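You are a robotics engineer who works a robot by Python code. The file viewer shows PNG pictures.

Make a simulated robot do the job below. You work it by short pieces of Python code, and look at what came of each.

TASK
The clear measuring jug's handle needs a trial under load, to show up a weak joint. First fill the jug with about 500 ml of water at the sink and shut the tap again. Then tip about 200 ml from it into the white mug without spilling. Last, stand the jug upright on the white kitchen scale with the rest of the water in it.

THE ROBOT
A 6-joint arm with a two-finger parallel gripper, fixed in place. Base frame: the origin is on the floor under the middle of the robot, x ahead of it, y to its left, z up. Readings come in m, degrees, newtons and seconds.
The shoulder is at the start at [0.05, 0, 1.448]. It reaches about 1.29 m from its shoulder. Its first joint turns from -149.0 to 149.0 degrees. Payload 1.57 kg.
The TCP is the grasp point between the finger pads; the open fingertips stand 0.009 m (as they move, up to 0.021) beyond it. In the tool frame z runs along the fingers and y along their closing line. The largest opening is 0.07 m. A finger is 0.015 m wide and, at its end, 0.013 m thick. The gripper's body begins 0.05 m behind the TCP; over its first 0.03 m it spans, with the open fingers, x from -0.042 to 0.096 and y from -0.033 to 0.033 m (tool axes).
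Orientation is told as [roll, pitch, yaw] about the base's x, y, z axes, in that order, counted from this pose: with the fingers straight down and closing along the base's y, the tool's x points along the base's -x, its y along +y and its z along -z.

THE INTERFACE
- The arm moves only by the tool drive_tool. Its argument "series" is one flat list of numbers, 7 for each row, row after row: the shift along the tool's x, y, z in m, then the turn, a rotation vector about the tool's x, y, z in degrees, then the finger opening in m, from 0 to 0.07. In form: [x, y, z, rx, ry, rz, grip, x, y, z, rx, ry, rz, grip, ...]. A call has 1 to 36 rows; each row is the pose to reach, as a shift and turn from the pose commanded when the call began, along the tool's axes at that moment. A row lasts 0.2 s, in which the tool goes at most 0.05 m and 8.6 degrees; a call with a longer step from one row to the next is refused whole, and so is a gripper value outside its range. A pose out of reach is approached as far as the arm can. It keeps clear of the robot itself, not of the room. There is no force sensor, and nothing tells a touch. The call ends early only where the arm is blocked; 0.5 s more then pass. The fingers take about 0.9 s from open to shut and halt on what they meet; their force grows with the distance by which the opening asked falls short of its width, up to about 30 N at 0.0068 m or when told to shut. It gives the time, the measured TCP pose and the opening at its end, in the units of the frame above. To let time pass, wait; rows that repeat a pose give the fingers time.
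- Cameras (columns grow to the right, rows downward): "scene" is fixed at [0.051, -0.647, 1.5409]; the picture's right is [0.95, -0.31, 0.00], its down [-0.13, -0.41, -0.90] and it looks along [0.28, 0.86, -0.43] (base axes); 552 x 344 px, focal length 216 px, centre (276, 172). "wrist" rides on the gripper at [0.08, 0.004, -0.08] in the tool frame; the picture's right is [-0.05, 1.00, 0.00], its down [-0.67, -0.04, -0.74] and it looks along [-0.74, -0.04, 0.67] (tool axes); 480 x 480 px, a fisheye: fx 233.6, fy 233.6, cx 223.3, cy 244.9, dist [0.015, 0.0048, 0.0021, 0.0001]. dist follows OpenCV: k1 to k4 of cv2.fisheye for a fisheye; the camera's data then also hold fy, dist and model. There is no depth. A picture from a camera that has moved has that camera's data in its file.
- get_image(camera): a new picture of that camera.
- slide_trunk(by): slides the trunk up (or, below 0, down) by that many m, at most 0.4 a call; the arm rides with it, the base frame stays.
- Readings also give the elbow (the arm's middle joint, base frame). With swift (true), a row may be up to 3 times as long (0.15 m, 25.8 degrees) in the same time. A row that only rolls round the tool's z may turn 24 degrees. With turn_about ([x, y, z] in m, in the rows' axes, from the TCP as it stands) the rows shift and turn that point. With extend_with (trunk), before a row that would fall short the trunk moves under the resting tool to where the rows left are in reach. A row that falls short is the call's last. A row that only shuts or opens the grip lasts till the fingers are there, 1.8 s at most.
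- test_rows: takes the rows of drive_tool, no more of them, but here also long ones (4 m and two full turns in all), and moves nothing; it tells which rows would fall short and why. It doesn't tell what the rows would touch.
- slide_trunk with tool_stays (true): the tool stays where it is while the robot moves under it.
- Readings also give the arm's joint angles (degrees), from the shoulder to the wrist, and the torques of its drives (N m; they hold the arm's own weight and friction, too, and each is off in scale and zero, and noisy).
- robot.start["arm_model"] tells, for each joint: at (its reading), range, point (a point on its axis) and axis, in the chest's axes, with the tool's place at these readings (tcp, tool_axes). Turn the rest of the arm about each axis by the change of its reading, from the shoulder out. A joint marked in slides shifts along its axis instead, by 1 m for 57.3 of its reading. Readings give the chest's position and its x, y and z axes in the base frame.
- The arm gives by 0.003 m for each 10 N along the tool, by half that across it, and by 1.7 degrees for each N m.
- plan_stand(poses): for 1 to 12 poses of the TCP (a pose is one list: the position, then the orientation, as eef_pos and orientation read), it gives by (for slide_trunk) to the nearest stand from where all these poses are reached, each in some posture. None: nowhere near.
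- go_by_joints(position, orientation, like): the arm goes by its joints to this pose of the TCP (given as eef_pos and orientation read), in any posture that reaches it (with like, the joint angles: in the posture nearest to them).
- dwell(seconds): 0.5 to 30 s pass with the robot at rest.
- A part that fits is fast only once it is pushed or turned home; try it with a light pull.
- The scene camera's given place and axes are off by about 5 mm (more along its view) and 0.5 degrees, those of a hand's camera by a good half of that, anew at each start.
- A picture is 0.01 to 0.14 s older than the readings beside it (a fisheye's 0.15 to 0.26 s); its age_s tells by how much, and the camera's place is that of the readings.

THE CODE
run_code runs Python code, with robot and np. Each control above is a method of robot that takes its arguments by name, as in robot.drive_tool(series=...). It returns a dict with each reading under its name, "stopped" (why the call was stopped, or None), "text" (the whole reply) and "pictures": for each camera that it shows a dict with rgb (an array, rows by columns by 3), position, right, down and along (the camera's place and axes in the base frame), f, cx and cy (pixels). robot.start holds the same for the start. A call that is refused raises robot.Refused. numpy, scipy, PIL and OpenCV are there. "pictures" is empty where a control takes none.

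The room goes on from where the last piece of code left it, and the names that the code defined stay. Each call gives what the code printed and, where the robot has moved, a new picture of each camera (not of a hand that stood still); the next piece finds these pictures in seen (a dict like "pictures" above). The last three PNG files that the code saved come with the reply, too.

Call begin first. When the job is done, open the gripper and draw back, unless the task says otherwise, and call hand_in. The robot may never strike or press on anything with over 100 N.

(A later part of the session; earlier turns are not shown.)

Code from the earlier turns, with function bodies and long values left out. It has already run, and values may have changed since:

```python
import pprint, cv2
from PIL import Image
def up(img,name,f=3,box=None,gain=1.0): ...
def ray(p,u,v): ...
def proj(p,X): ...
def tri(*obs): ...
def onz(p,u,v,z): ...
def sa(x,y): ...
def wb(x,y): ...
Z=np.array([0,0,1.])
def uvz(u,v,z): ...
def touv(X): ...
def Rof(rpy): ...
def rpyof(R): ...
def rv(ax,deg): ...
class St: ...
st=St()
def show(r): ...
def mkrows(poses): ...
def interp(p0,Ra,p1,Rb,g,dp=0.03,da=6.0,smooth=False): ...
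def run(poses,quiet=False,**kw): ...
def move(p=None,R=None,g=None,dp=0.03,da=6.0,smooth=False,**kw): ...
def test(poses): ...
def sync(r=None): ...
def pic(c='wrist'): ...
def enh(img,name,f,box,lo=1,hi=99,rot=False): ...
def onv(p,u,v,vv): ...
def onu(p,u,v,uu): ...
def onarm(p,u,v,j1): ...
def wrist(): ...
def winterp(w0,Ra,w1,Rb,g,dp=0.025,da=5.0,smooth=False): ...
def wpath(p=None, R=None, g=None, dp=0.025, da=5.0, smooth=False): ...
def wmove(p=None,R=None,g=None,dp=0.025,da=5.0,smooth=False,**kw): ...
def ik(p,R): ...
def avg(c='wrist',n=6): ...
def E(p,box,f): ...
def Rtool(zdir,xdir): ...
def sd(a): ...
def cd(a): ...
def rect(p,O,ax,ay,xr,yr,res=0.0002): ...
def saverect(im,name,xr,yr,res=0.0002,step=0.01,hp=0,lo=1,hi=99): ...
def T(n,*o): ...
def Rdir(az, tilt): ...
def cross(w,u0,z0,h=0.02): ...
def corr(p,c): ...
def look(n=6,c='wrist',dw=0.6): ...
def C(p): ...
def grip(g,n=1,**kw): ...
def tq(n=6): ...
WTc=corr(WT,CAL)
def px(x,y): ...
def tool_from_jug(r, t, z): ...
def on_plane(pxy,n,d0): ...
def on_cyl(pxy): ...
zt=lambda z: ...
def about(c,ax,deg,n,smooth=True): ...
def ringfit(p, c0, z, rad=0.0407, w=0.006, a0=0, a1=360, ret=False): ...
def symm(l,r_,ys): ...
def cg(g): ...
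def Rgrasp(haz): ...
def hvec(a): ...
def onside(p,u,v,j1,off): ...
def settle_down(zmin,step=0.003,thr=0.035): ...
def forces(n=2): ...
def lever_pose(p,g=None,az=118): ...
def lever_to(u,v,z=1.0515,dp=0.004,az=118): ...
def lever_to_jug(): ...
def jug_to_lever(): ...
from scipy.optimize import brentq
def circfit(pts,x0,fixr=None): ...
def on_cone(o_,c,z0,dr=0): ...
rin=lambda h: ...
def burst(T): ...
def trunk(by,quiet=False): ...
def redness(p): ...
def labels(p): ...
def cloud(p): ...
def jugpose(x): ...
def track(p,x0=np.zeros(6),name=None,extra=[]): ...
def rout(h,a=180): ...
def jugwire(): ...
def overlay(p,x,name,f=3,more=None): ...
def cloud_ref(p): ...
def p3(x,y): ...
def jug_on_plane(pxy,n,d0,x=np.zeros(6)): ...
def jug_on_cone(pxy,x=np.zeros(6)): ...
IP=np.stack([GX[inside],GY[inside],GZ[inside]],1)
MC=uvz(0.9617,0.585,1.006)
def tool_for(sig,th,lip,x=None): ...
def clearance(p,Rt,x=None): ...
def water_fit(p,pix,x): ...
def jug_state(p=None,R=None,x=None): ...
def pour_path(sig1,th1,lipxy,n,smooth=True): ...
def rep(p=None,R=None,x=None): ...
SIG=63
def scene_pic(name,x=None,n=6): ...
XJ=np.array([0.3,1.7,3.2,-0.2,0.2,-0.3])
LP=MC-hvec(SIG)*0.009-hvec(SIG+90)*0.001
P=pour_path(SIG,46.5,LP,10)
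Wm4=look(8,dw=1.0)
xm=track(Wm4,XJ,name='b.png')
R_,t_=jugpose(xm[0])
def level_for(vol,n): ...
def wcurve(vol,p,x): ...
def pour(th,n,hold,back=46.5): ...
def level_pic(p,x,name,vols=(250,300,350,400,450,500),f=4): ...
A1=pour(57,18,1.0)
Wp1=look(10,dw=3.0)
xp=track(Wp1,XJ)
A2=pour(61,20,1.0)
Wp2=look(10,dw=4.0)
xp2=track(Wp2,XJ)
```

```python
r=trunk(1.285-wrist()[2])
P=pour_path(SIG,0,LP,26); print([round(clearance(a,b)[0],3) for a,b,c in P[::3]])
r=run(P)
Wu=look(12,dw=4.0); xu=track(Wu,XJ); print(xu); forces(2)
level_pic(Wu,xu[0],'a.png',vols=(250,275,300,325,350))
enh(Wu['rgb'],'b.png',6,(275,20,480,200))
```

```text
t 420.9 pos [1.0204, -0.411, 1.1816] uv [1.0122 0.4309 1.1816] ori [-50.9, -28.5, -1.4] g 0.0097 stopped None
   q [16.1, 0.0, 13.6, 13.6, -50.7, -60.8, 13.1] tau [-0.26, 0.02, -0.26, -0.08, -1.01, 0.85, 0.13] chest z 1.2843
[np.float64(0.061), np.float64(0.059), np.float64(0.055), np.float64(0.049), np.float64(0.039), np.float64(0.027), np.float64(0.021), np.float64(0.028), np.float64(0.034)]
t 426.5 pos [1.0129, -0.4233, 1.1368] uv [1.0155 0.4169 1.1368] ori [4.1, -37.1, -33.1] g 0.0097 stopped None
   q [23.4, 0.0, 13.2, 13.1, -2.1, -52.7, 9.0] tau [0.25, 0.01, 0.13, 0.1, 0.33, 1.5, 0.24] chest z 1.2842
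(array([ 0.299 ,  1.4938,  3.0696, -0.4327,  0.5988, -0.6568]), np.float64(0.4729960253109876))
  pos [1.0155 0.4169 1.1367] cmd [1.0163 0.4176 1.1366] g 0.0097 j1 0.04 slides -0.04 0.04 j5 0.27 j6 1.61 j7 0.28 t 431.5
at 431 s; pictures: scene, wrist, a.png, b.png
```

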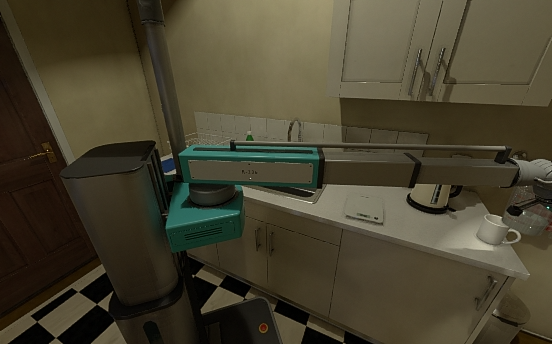

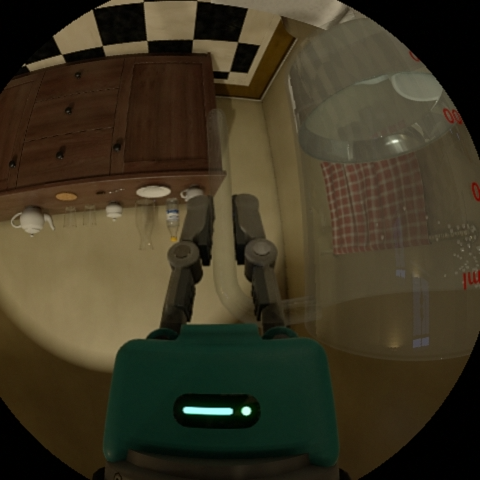

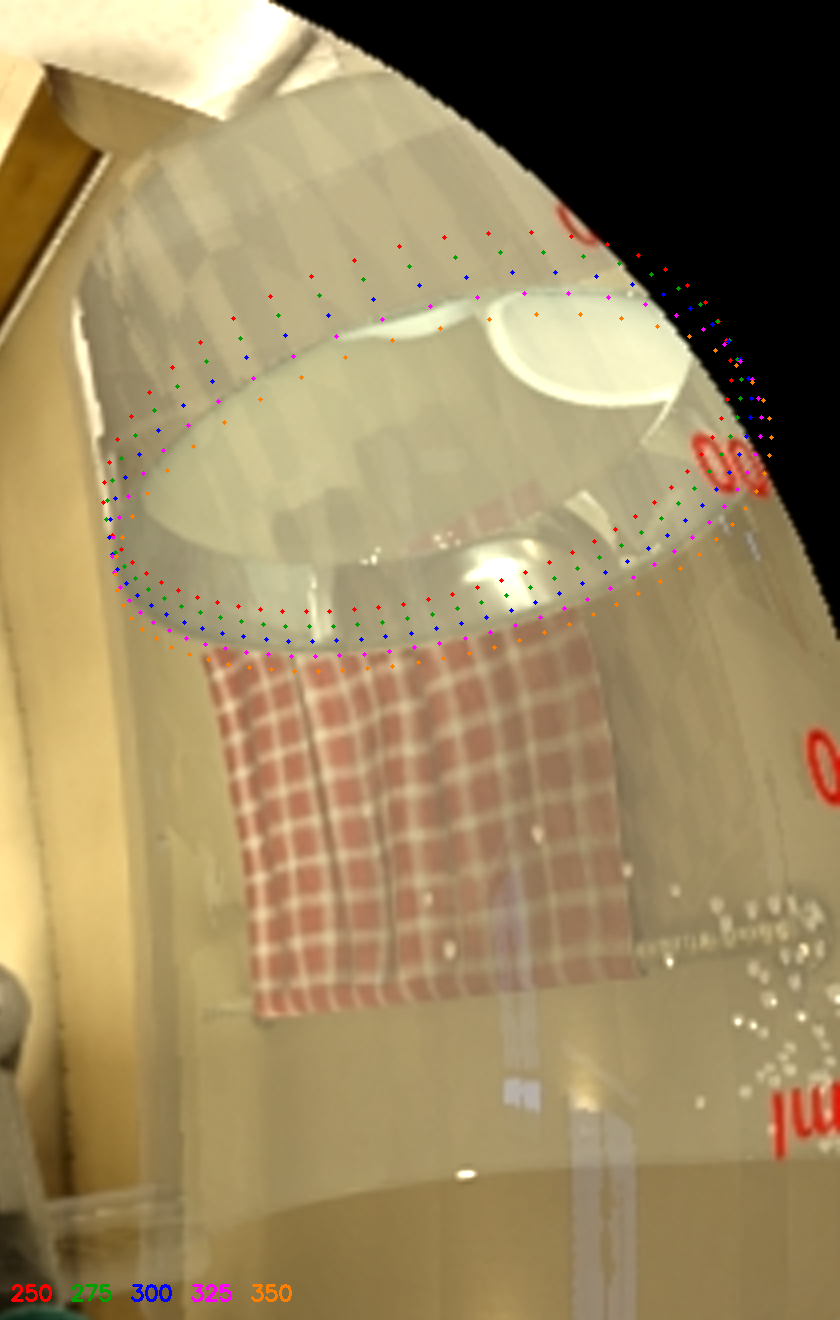

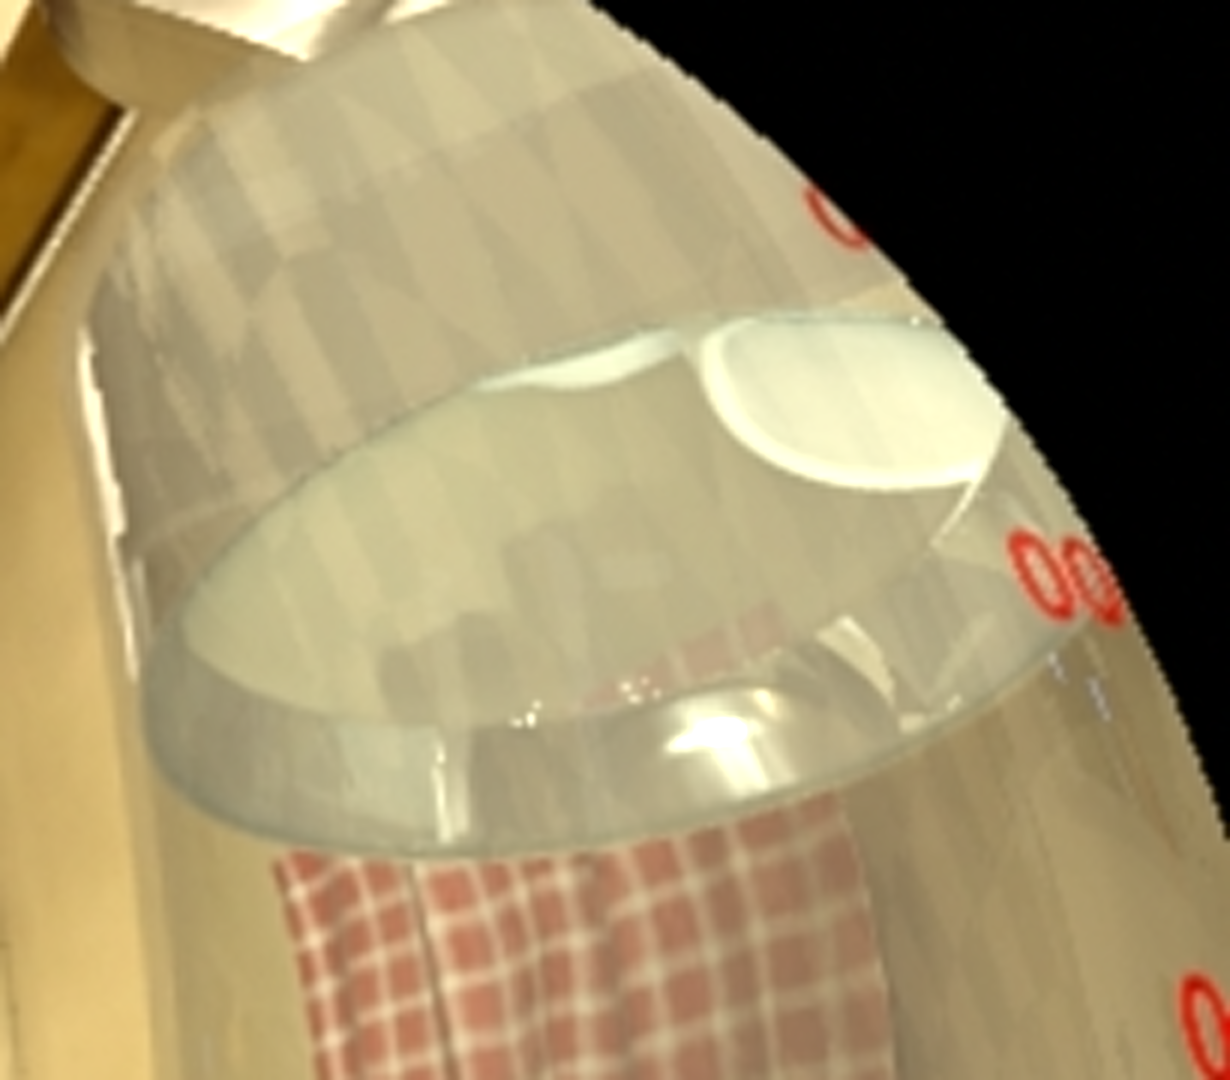

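```python
ths=np.arange(40,72,1.); Veq=np.array([((IP-[0.069,0,0.147])@np.array([-sd(th),0,cd(th)])<0).sum()/1000*1.008 for th in ths])
def prof(th,n,hold=2.1):
    T1=n*0.2; t=np.arange(0,T1+hold+1.6,0.02)
    up_=46.3+(th-46.3)*(.5-.5*np.cos(np.pi*np.clip(t/T1,0,1))); dn=.5-.5*np.cos(np.pi*np.clip((t-T1-hold)/1.4,0,1))
    return up_-(th-46.3)*dn
def sim(V0,pr,k,p_,dl):
    Vv=V0
    for e in np.interp(pr+dl,ths,Veq): Vv-=0.02*k*(max(Vv-e,0)/50)**p_
    return Vv
for p_ in (1,1.5,2.5):
    for dl in (-2,-1,0,1):
        k=brentq(lambda k:sim(sim(501,prof(56.6,18),k,p_,dl),prof(60.8,20),k,p_,dl)-322,0.1,2000) if np.interp(60.8+dl,ths,Veq)<321 else None
        if k: print(p_,dl,round(k,1),round(sim(501,prof(56.6,18),k,p_,dl)),[round(322-sim(322,prof(th,20),k,p_,dl)) for th in (59.5,60,60.5,61,61.5)])
```

```text
1 -2 20.7 416 [1, 9, 16, 24, 32]
1 -1 14.3 414 [13, 20, 26, 33, 39]
1 0 10.8 412 [22, 28, 33, 39, 45]
1 1 8.7 411 [29, 34, 38, 43, 48]
1.5 -2 19.9 418 [0, 5, 11, 19, 27]
1.5 -1 11.5 415 [8, 14, 20, 26, 33]
1.5 0 7.8 413 [15, 20, 26, 32, 38]
1.5 1 5.7 411 [21, 26, 31, 36, 41]
2.5 -2 19.8 419 [0, 1, 6, 13, 21]
2.5 -1 7.7 416 [3, 7, 12, 18, 25]
2.5 0 4.0 414 [7, 12, 17, 23, 29]
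2.5 1 2.4 411 [12, 16, 21, 27, 33]
at 431 s; pictures: none, as the robot has not moved
```

```python
r=run(pour_path(SIG,46.5,LP,26))
r=trunk(1.227-wrist()[2])
Wq0=look(6,dw=1.0); xq=track(Wq0,XJ); print(xq); rep(Wq0['tcp'],Wq0['R'],xq[0])
d=jug_state(Wq0['tcp'],Wq0['R'],xq[0])['lip']-MC
assert np.hypot(*(d-(LP-MC))[:2])<0.005 and 0.022<d[2]<0.038
A3=pour(60.5,20,1.0)
Wp3=look(10,dw=4.0); xp3=track(Wp3,XJ); print(xp3)
level_pic(Wp3,xp3[0],'b.png')
enh(np.concatenate([A3[1]['rgb'][190:265,465:545],A3[3]['rgb'][190:265,465:545]],1),'c.png',9,(0,0,160,75))
r=trunk(1.285-wrist()[2])
r=run(pour_path(SIG,0,LP,26))
Wu2=look(12,dw=4.0); xu2=track(Wu2,XJ); print(xu2); forces(2)
level_pic(Wu2,xu2[0],'a.png',vols=(250,275,300,325,350))
```

```text
t 436.9 pos [1.0206, -0.4111, 1.182] uv [1.0124 0.431  1.182 ] ori [-51.1, -28.5, -1.3] g 0.0097 stopped None
   q [16.1, 0.0, 13.6, 13.5, -50.8, -60.6, 13.3] tau [0.15, -0.02, 0.25, 0.26, -0.92, 0.76, 0.07] chest z 1.2846
t 438.1 pos [1.0212, -0.4121, 1.1234] uv [1.0135 0.4307 1.1234] ori [-51.3, -28.7, -1.4] g 0.0097 stopped None
   q [16.1, 0.0, 13.6, 13.5, -50.9, -60.6, 13.3] tau [-0.24, -0.01, -0.46, -0.41, -1.02, 0.87, 0.13] chest z 1.225
(array([ 0.7212,  1.7078,  3.0597, -0.0255,  0.4836, -0.3945]), np.float64(0.4329797252425471))
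tilt 46.4 side 0.1 sig 62.6 lip along -9.4 across -1.8 up 32.2 clear [0.018 0.954]
tilt 60.3 side -0.1 sig 63.0 lip along -9.7 across -0.8 up 26.9 clear [0.023 0.98 ]
times 443.7 447.5
(array([ 0.7522,  1.774 ,  3.3931,  0.0883,  0.1639, -0.0665]), np.float64(0.44430604395351725))
t 452.9 pos [1.0204, -0.4116, 1.1826] uv [1.0126 0.4305 1.1826] ori [-50.9, -28.4, -1.4] g 0.0097 stopped None
   q [16.1, 0.0, 13.6, 13.6, -50.6, -60.8, 13.1] tau [-0.29, 0.03, -0.14, -0.04, -1.01, 0.84, 0.13] chest z 1.2873
t 458.7 pos [1.013, -0.4241, 1.139] uv [1.0162 0.4164 1.139 ] ori [4.2, -37.1, -33.0] g 0.0097 stopped None
   q [23.5, 0.0, 13.2, 13.1, -1.9, -52.7, 8.7] tau [0.1, 0.0, 0.16, 0.18, 0.33, 1.51, 0.23] chest z 1.2875
(array([ 0.6992,  1.9745,  3.1769, -0.2495,  0.5416, -0.1625]), np.float64(0.49068062079260505))
  pos [1.0162 0.4164 1.139 ] cmd [1.0163 0.4176 1.1396] g 0.0097 j1 -0.02 slides -0.05 0.27 j5 0.27 j6 1.60 j7 0.27 t 463.7
at 464 s; pictures: scene, wrist, b.png, c.png, a.png
```

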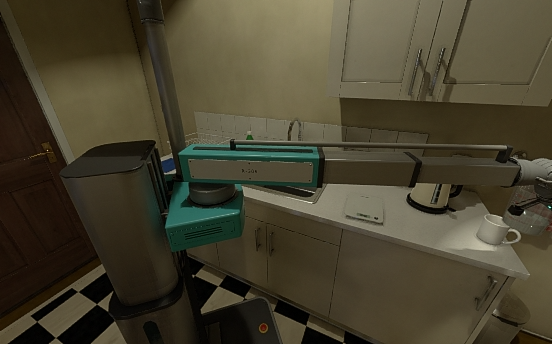

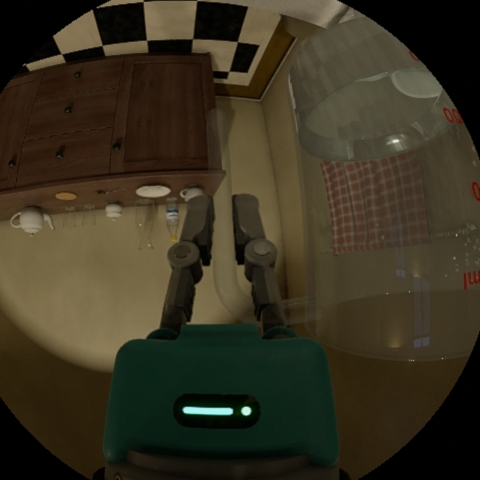

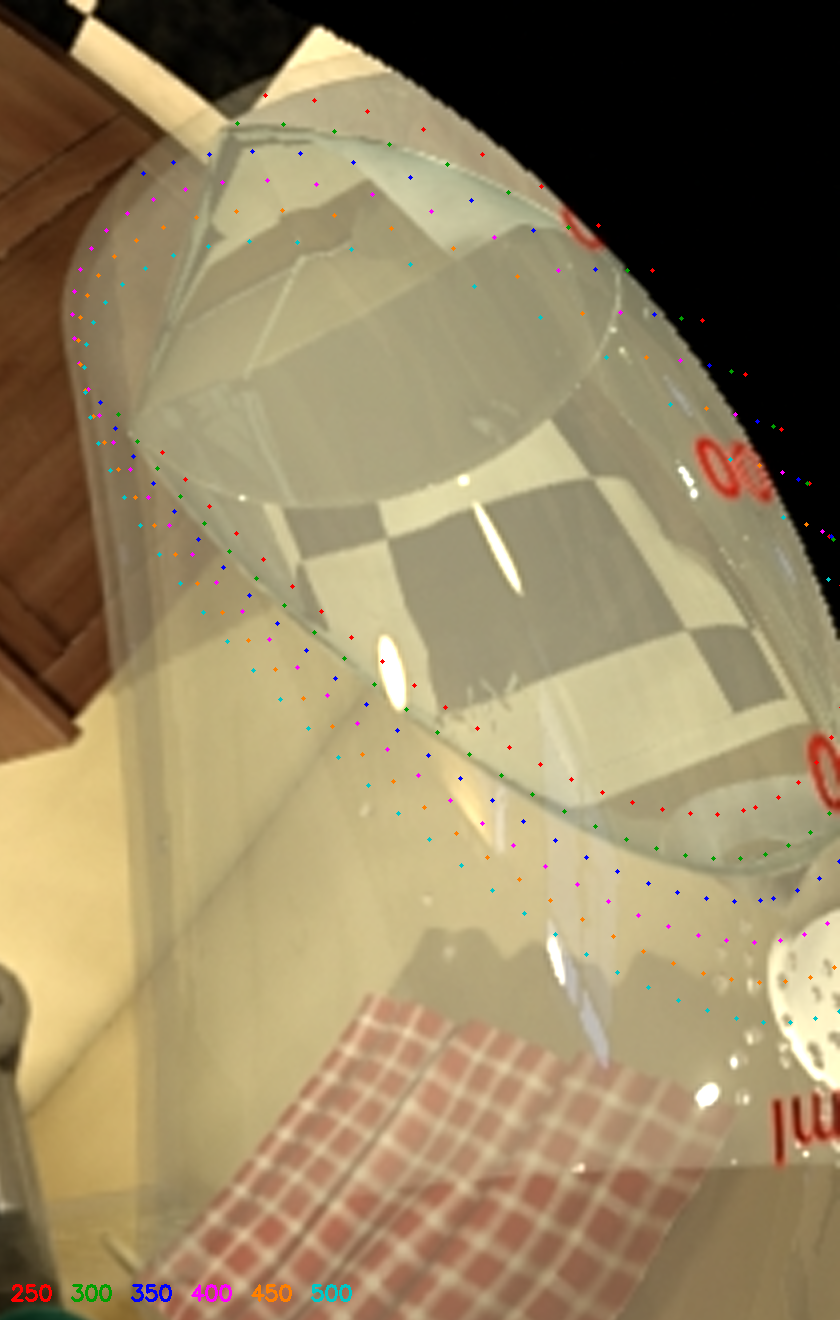

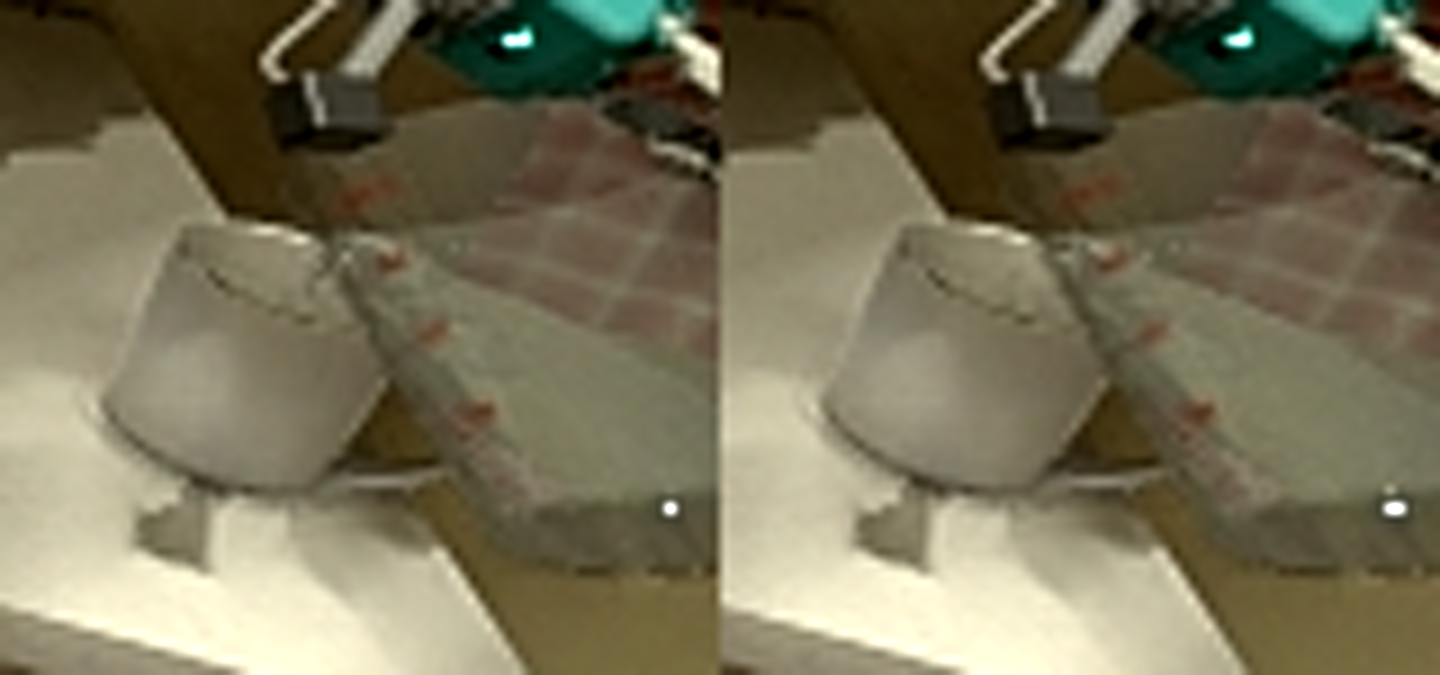

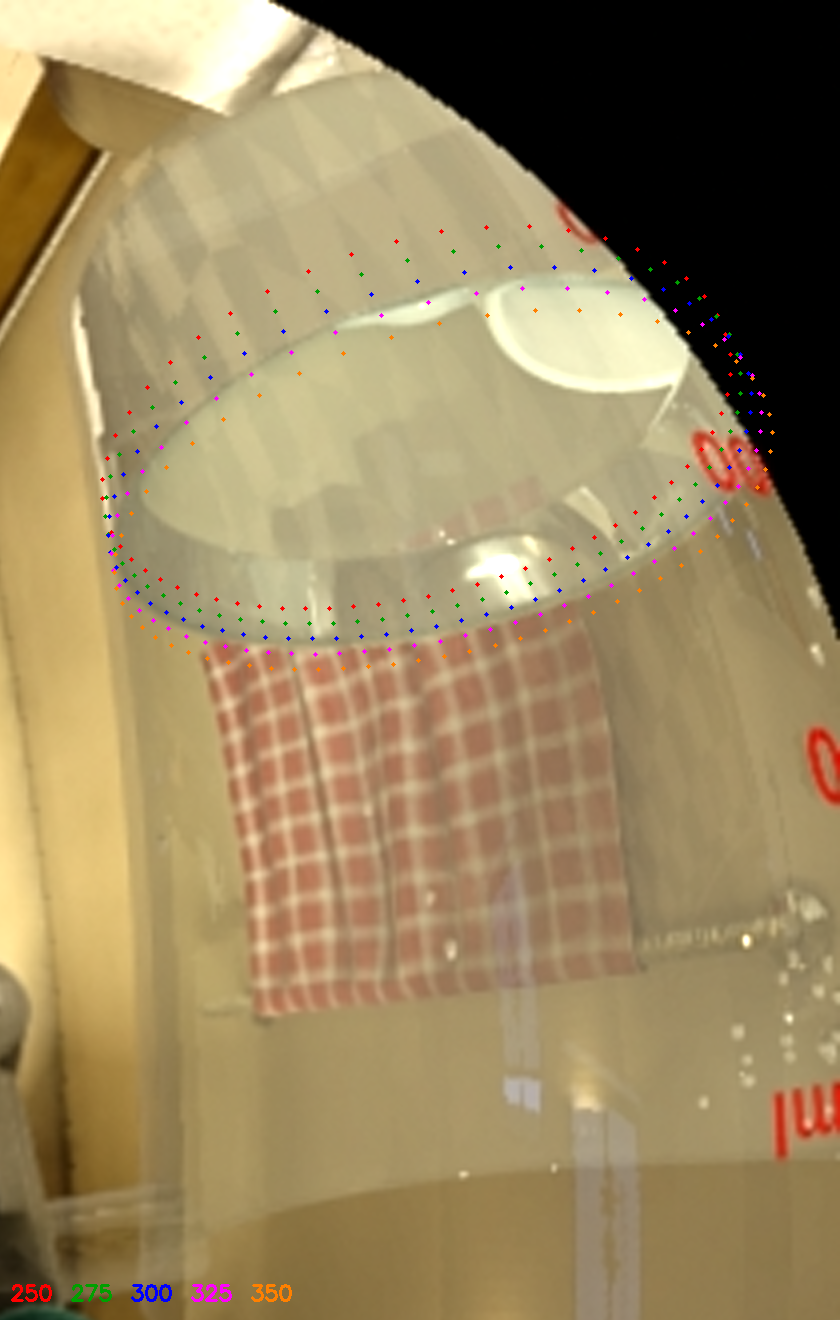

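```python
XJ=np.array([0.6,1.8,3.2,-0.2,0.5,-0.3])
r=wmove(st.p+hvec(SIG)*0.11-hvec(SIG-90)*0.005,dp=0.012,smooth=True)
Wmm=look(8,dw=2.0)
enh(Wmm['rgb'],'a.png',6,(170,0,370,150),0,100)
```

```text
t 466.9 pos [1.0598, -0.3239, 1.1392] uv [0.9784 0.5204 1.1392] ori [4.1, -37.0, -33.0] g 0.0097 stopped None
   q [16.8, 0.0, 13.4, 13.4, -7.0, -53.3, 17.1] tau [-0.21, -0.02, 0.14, 0.13, 0.14, 1.6, 0.31] chest z 1.2875
at 469 s; pictures: scene, wrist, a.png
```

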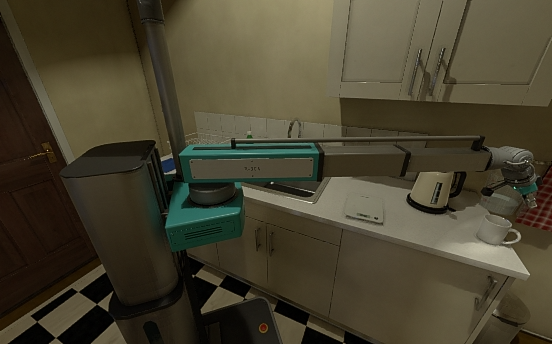

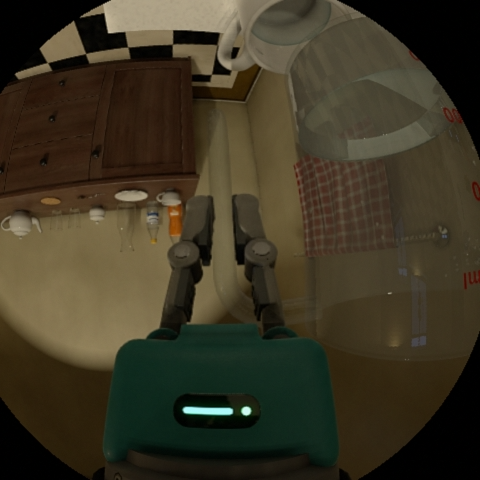

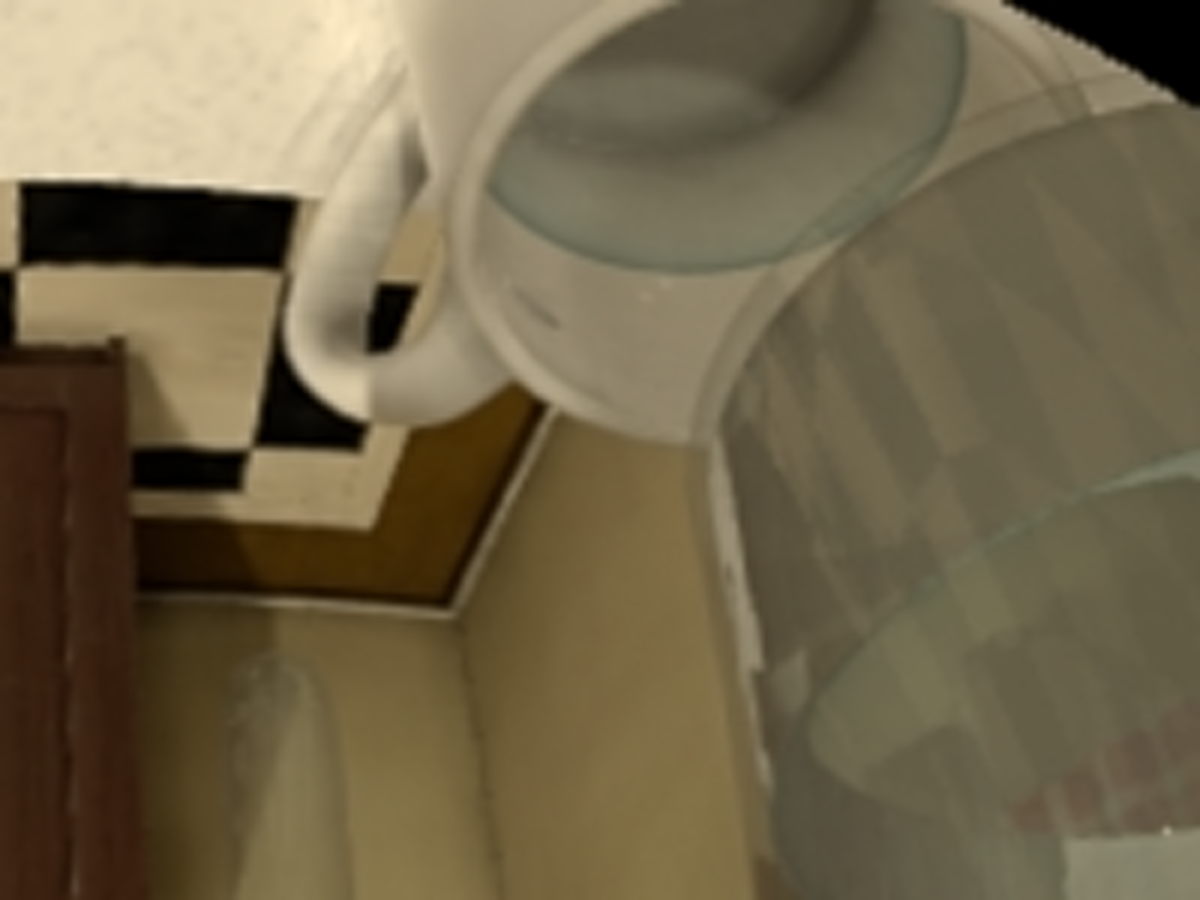

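```python
em=E(C(Wmm),(170,0),6)
rimp=[em(*a) for a in [(452,230),(480,130),(540,55),(475,320),(560,410),(640,439),(690,445)]]
xr_,e=circfit(rimp,[0.9617,0.585,1.005],lambda z:0.0398);print('rim',xr_,e)
wp=[em(*a) for a in [(490,195),(540,238),(610,265),(690,274),(770,262),(850,232),(950,130),(968,60)]]
for rr in (0.0352,0.036,0.0365):
    print(rr,circfit(wp,[0.9617,0.585,0.96],lambda z:rr))
    zs=np.arange(0.94,1.0,0.0002)
    for c in ((0.9617,0.585),):
        cs=[np.mean([(np.linalg.norm(touv(onz(*o_,z))[:2]-c)-rr)**2 for o_ in wp]) for z in zs]; z=zs[np.argmin(cs)]
        print('   fixed centre',round(z,4),np.sqrt(min(cs)),'ml above floor 0.915:',np.pi*rr**2*(z-0.915)*1e6)
```

```text
rim [0.9606 0.5841 1.0017] 0.33904019984277056
0.0352 (array([0.9584, 0.5826, 0.9685]), np.float64(0.2248654756060091))
   fixed centre 0.964 0.0005333413652337973 ml above floor 0.915: 190.73538911368033
0.036 (array([0.9604, 0.5845, 0.9643]), np.float64(0.224865428319589))
   fixed centre 0.9628 0.00041903340410785305 ml above floor 0.915: 194.6178949786928
0.0365 (array([0.9617, 0.5858, 0.9616]), np.float64(0.22486545021845927))
   fixed centre 0.962 0.0004300958359701602 ml above floor 0.915: 196.71318019900457
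at 469 s; pictures: none, as the robot has not moved
```

```python
def jug_upright_at(c,sig):
    R,t=jugpose(XJ); Rt=rv(Z,sig)@R.T; return c-Rt@t,Rt
def jc(p,R):
    Rj,t=jugpose(XJ); return touv(p+R@t)
p,Rt=jug_upright_at(uvz(0.85,0.49,0),80); P=wpath(p,Rt,0.0,0.018,3,True); print(len(P),[np.round(jc(a,b),3) for a,b,c in P[::5]]); r=run(P)
SC=uvz(0.479,0.598,0.930)
p,Rt=jug_upright_at(SC,135); P=wpath(p,Rt,0.0,0.02,3,True); print(len(P),[np.round(jc(a,b),3) for a,b,c in P[::5]]); assert len(P)<=36; r=run(P)
r=trunk(0.955-jc(st.p,st.R)[2])
Wsc=look(8,dw=1.5); xs_=track(Wsc,XJ,name='a.png'); print(xs_); forces(1); rep(Wsc['tcp'],Wsc['R'],xs_[0]); print(jc(Wsc['tcp'],Wsc['R']))
Ssc=avg('scene',6); enh(Ssc['rgb'],'b.png',9,(320,140,440,240))
```

```text
14 [array([0.947, 0.61 , 1.044]), array([0.911, 0.565, 1.044]), array([0.861, 0.504, 1.044])]
t 472.1 pos [0.9291, -0.3495, 1.14] uv [0.9041 0.4098 1.14  ] ori [4.3, -37.6, -16.4] g 0.0097 stopped None
   q [23.3, 0.0, 10.2, 10.1, 10.7, -53.5, -12.0] tau [-0.25, -0.02, 0.3, 0.44, 0.52, 1.39, 0.32] chest z 1.2877
29 [array([0.849, 0.491, 1.044]), array([0.812, 0.507, 1.044]), array([0.731, 0.538, 1.044]), array([0.63 , 0.569, 1.044]), array([0.541, 0.588, 1.044]), array([0.488, 0.597, 1.044])]
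t 478.5 pos [0.8287, 0.0161, 1.1389] uv [0.5746 0.5974 1.1389] ori [4.5, -37.6, 39.0] g 0.0097 stopped None
   q [5.4, 0.0, 6.4, 6.3, 31.3, -67.6, -52.2] tau [-0.16, 0.0, -0.51, -0.34, 0.88, 0.44, 0.25] chest z 1.2869
t 480.1 pos [0.8284, 0.0146, 1.0509] uv [0.5754 0.5961 1.0509] ori [4.5, -37.3, 38.9] g 0.0097 stopped None
   q [5.4, 0.0, 6.4, 6.3, 31.2, -67.7, -52.2] tau [-0.46, -0.03, -0.49, -0.48, 1.0, 0.6, 0.28] chest z 1.2003
(array([-0.2452,  1.094 ,  4.2253, -0.2667, -0.0925, -0.6021]), np.float64(0.3708859275926893))
  pos [0.5748 0.5969 1.0507] cmd [0.5741 0.5975 1.0532] g 0.0097 j1 -0.03 slides -0.02 -0.29 j5 0.94 j6 0.51 j7 0.28 t 482.1
tilt -0.9 side -0.9 sig 136.1 lip along 179.4 across 523.2 up 97.7 clear [0.388 0.955]
[0.4793 0.5973 0.9553]
at 482 s; pictures: scene, wrist, a.png, b.png
```

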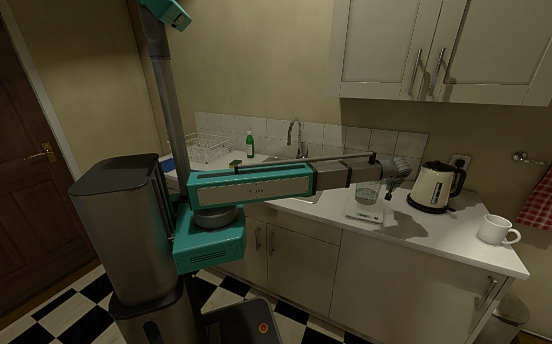

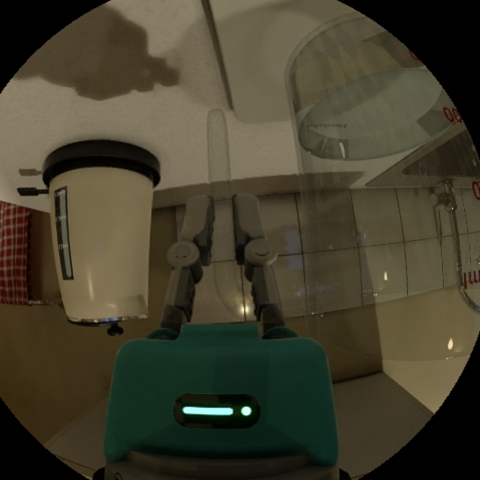

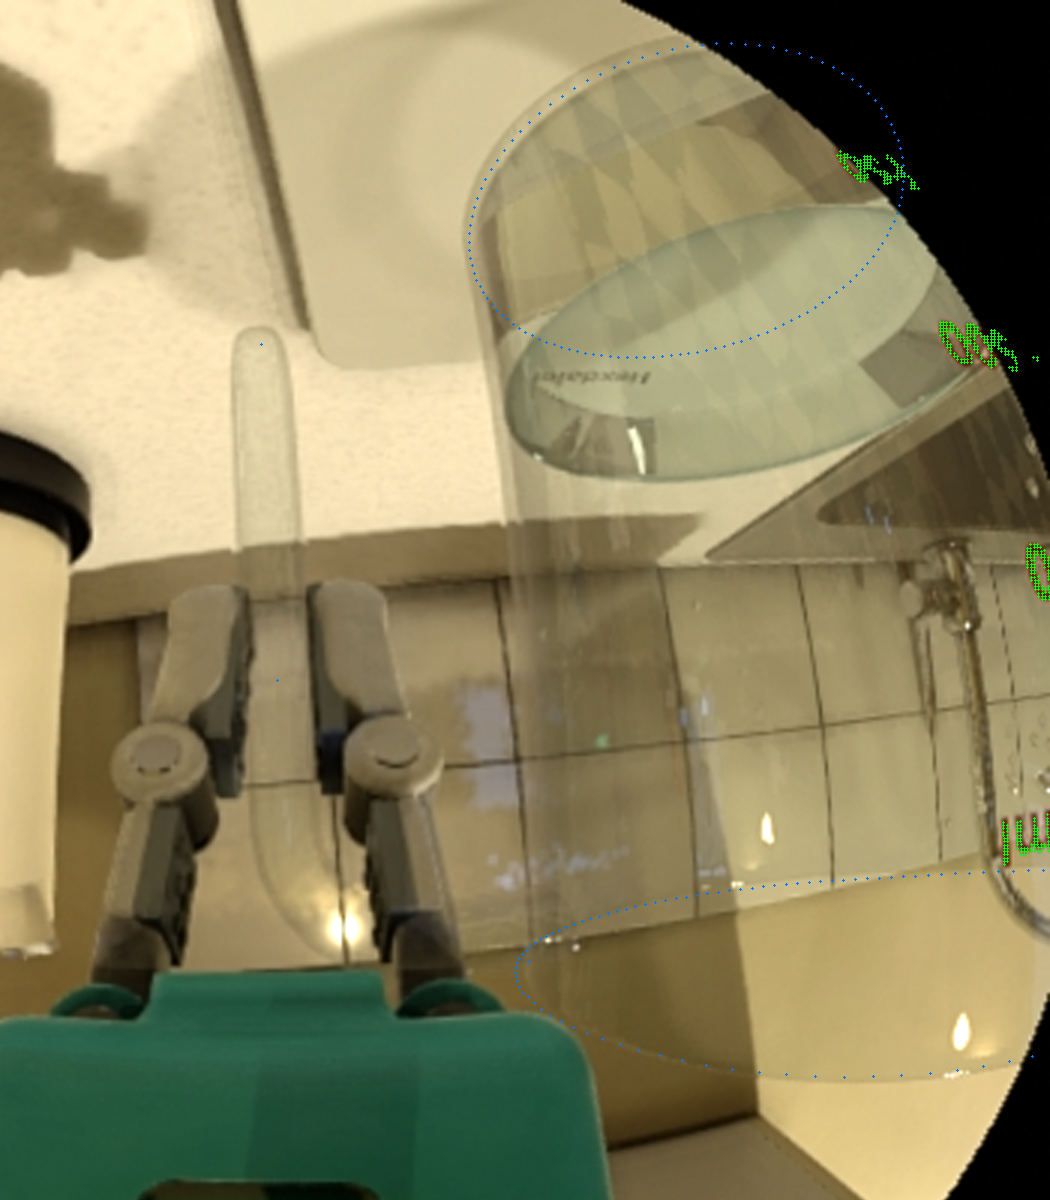

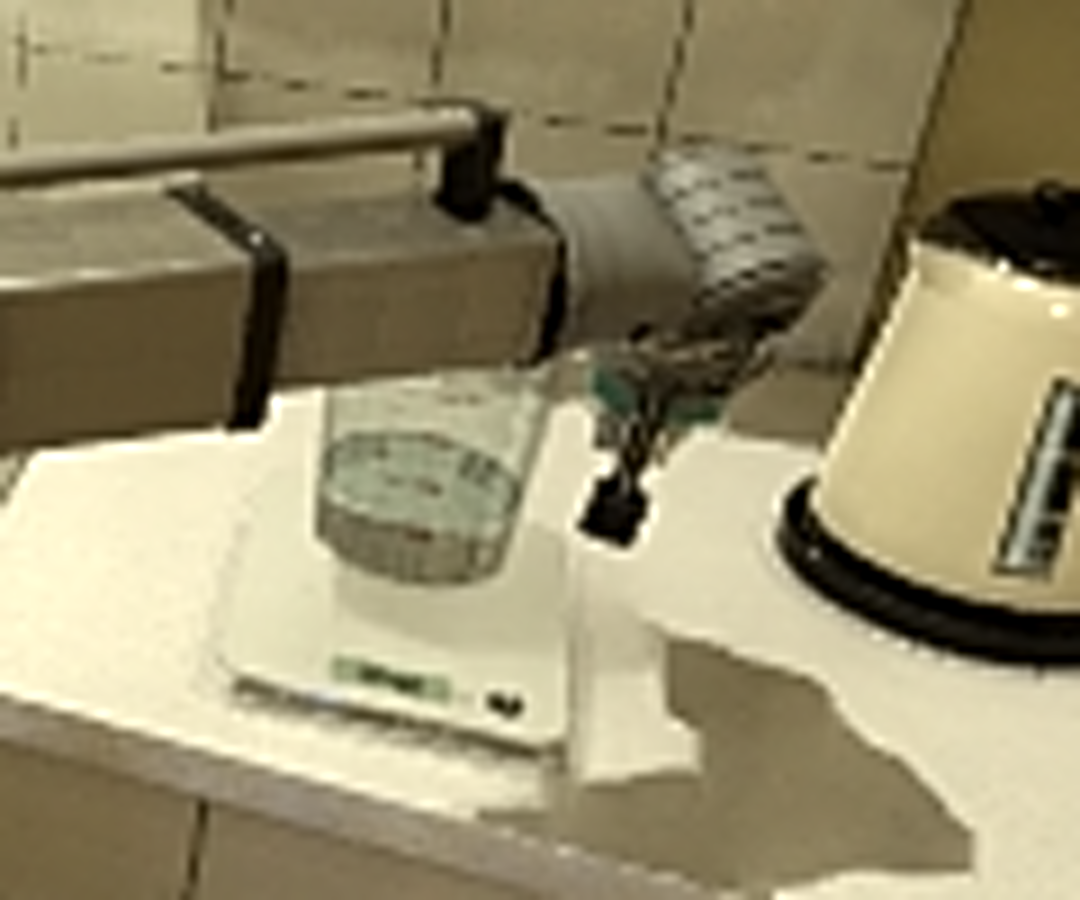

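```python
r=wmove(st.p,rv(hvec(225),1.4)@st.R,smooth=True)
r=trunk(-0.014)
print(settle_down(1.018,step=0.0025,thr=0.05)); forces(1)
Wd0=look(6); print(st.last['orientation'],rpyof(Rgrasp(-45-3)))
enh(Wd0['rgb'],'a.png',3,(130,0,480,400))
```

```text
t 482.6 pos [0.8278, 0.0171, 1.0513] uv [0.5733 0.5974 1.0513] ori [2.4, -37.9, 40.1] g 0.0097 stopped None
   q [5.2, 0.0, 6.3, 6.2, 30.6, -66.4, -52.8] tau [-0.01, 0.02, 0.28, 0.08, 0.9, 0.58, 0.31] chest z 1.1975
t 483.5 pos [0.8278, 0.0164, 1.0371] uv [0.5737 0.5969 1.0371] ori [2.4, -37.9, 40.2] g 0.0097 stopped None
   q [5.2, 0.0, 6.3, 6.2, 30.6, -66.4, -52.8] tau [0.22, -0.02, 0.25, 0.31, 0.89, 0.49, 0.29] chest z 1.1827
1.0336 1.1826 [  0.915   0.575   0.275   2.6   -37.7    40.3  ]
1.032 1.1792 [  0.915   0.56    0.27    2.5   -38.     40.2  ]
1.0292 1.1768 [  0.91    0.56    0.275   2.4   -37.8    40.2  ]
1.0268 1.1731 [  0.845   0.58    0.21    2.9   -37.9    40.   ]
1.0249 1.1719 [  0.57    0.42   -0.005   3.4   -37.6    39.6  ]
True
  pos [0.5735 0.5957 1.0249] cmd [0.5741 0.5975 1.0247] g 0.0097 j1 -0.42 slides -1.23 -0.97 j5 0.57 j6 0.42 j7 0.00 t 492.3
[3.4, -37.6, 39.6] [  2.0031 -36.9832  40.7946]
at 493 s; pictures: scene, wrist, a.png
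```

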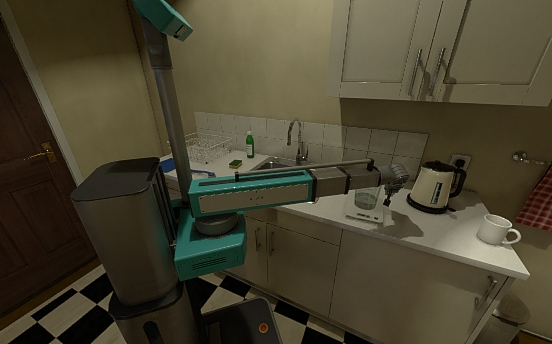

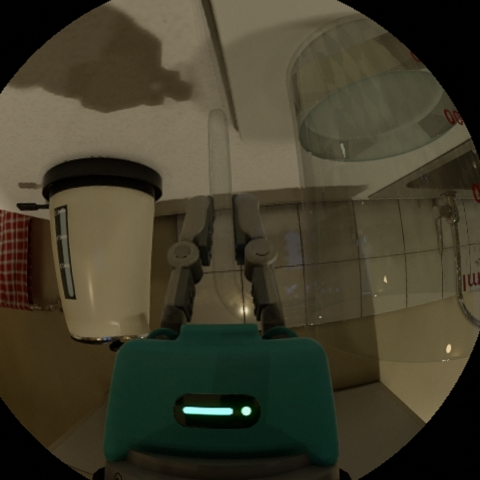

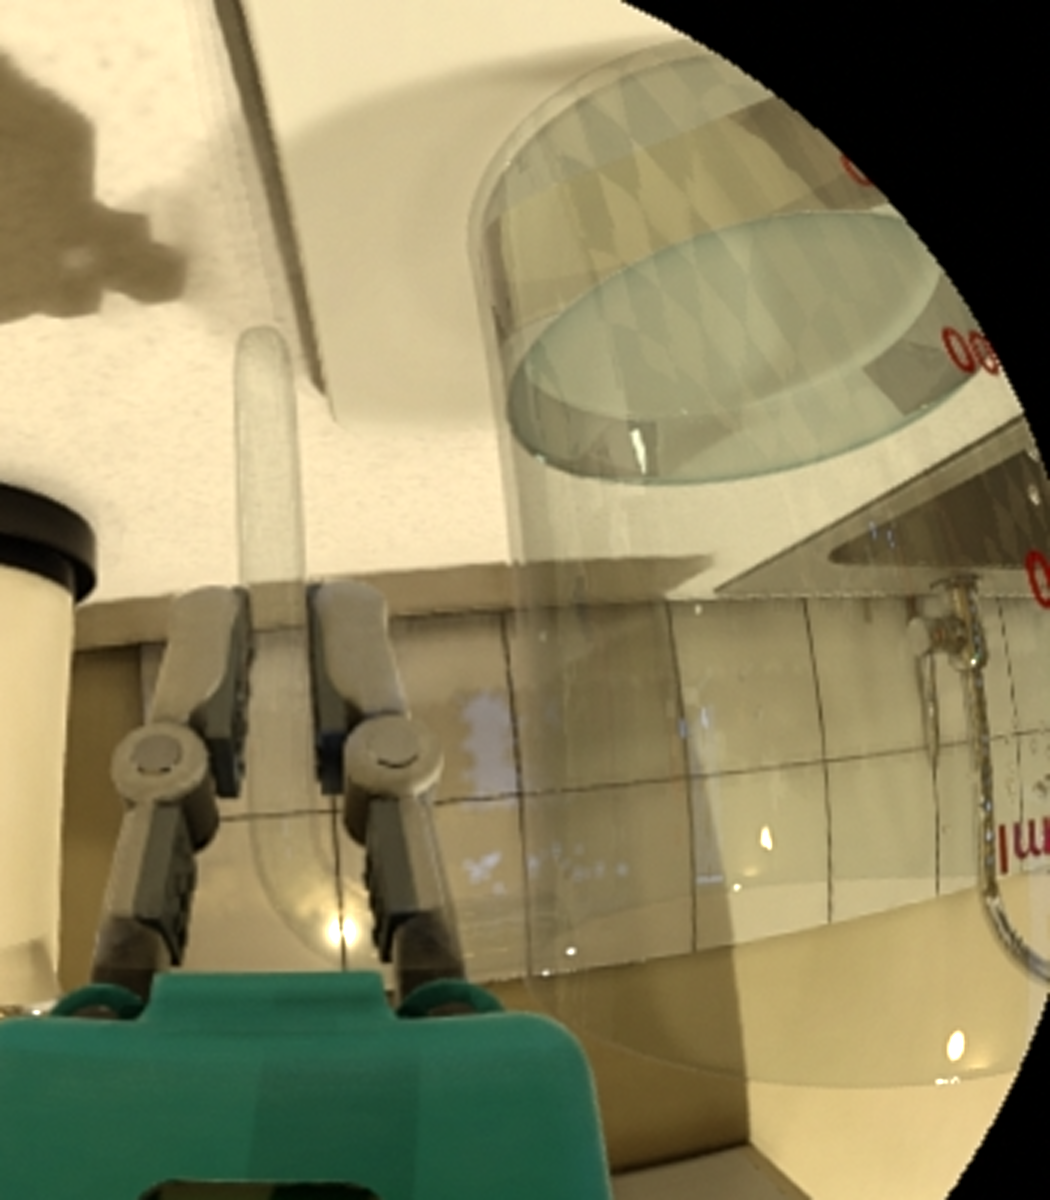

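```python
r=run([(st.p,st.R,g) for g in (0.005,0.008,0.011,0.014,0.018,0.023,0.028)])
Wd1=look(4,dw=1.0); forces(1)
enh(Wd1['rgb'],'a.png',3,(130,0,480,400))
hb=np.cross(st.R[:,1],Z); hb/=np.linalg.norm(hb); hb*=np.sign(hb@st.R[:,2]); print(np.degrees(np.arctan2(hb[1],hb[0])))
r=wmove(st.p-hb*0.06,dp=0.01,smooth=True)
Wd2=look(8,dw=2.0)
enh(Wd2['rgb'],'b.png',4,(200,30,480,360))
```

```text
t 495.3 pos [0.8273, 0.0164, 1.0232] uv [0.5734 0.5966 1.0232] ori [2.4, -37.7, 40.3] g 0.0275 stopped None
   q [5.2, 0.0, 6.3, 6.2, 30.4, -66.5, -52.7] tau [-0.1, -0.02, 0.02, 0.02, 0.45, 0.55, 0.01] chest z 1.1706
  pos [0.5734 0.5966 1.0232] cmd [0.5741 0.5975 1.0247] g 0.0275 j1 -0.01 slides -0.04 0.29 j5 0.45 j6 0.54 j7 0.00 t 496.9
41.47022133913032
t 499.2 pos [0.7815, -0.0232, 1.0244] uv [0.569  0.5362 1.0244] ori [2.4, -37.9, 40.3] g 0.0275 stopped None
   q [9.1, 0.0, 5.1, 5.1, 32.0, -68.4, -56.3] tau [0.1, -0.01, -0.23, -0.24, 0.51, 0.59, -0.02] chest z 1.1706
at 501 s; pictures: scene, wrist, a.png, b.png
```

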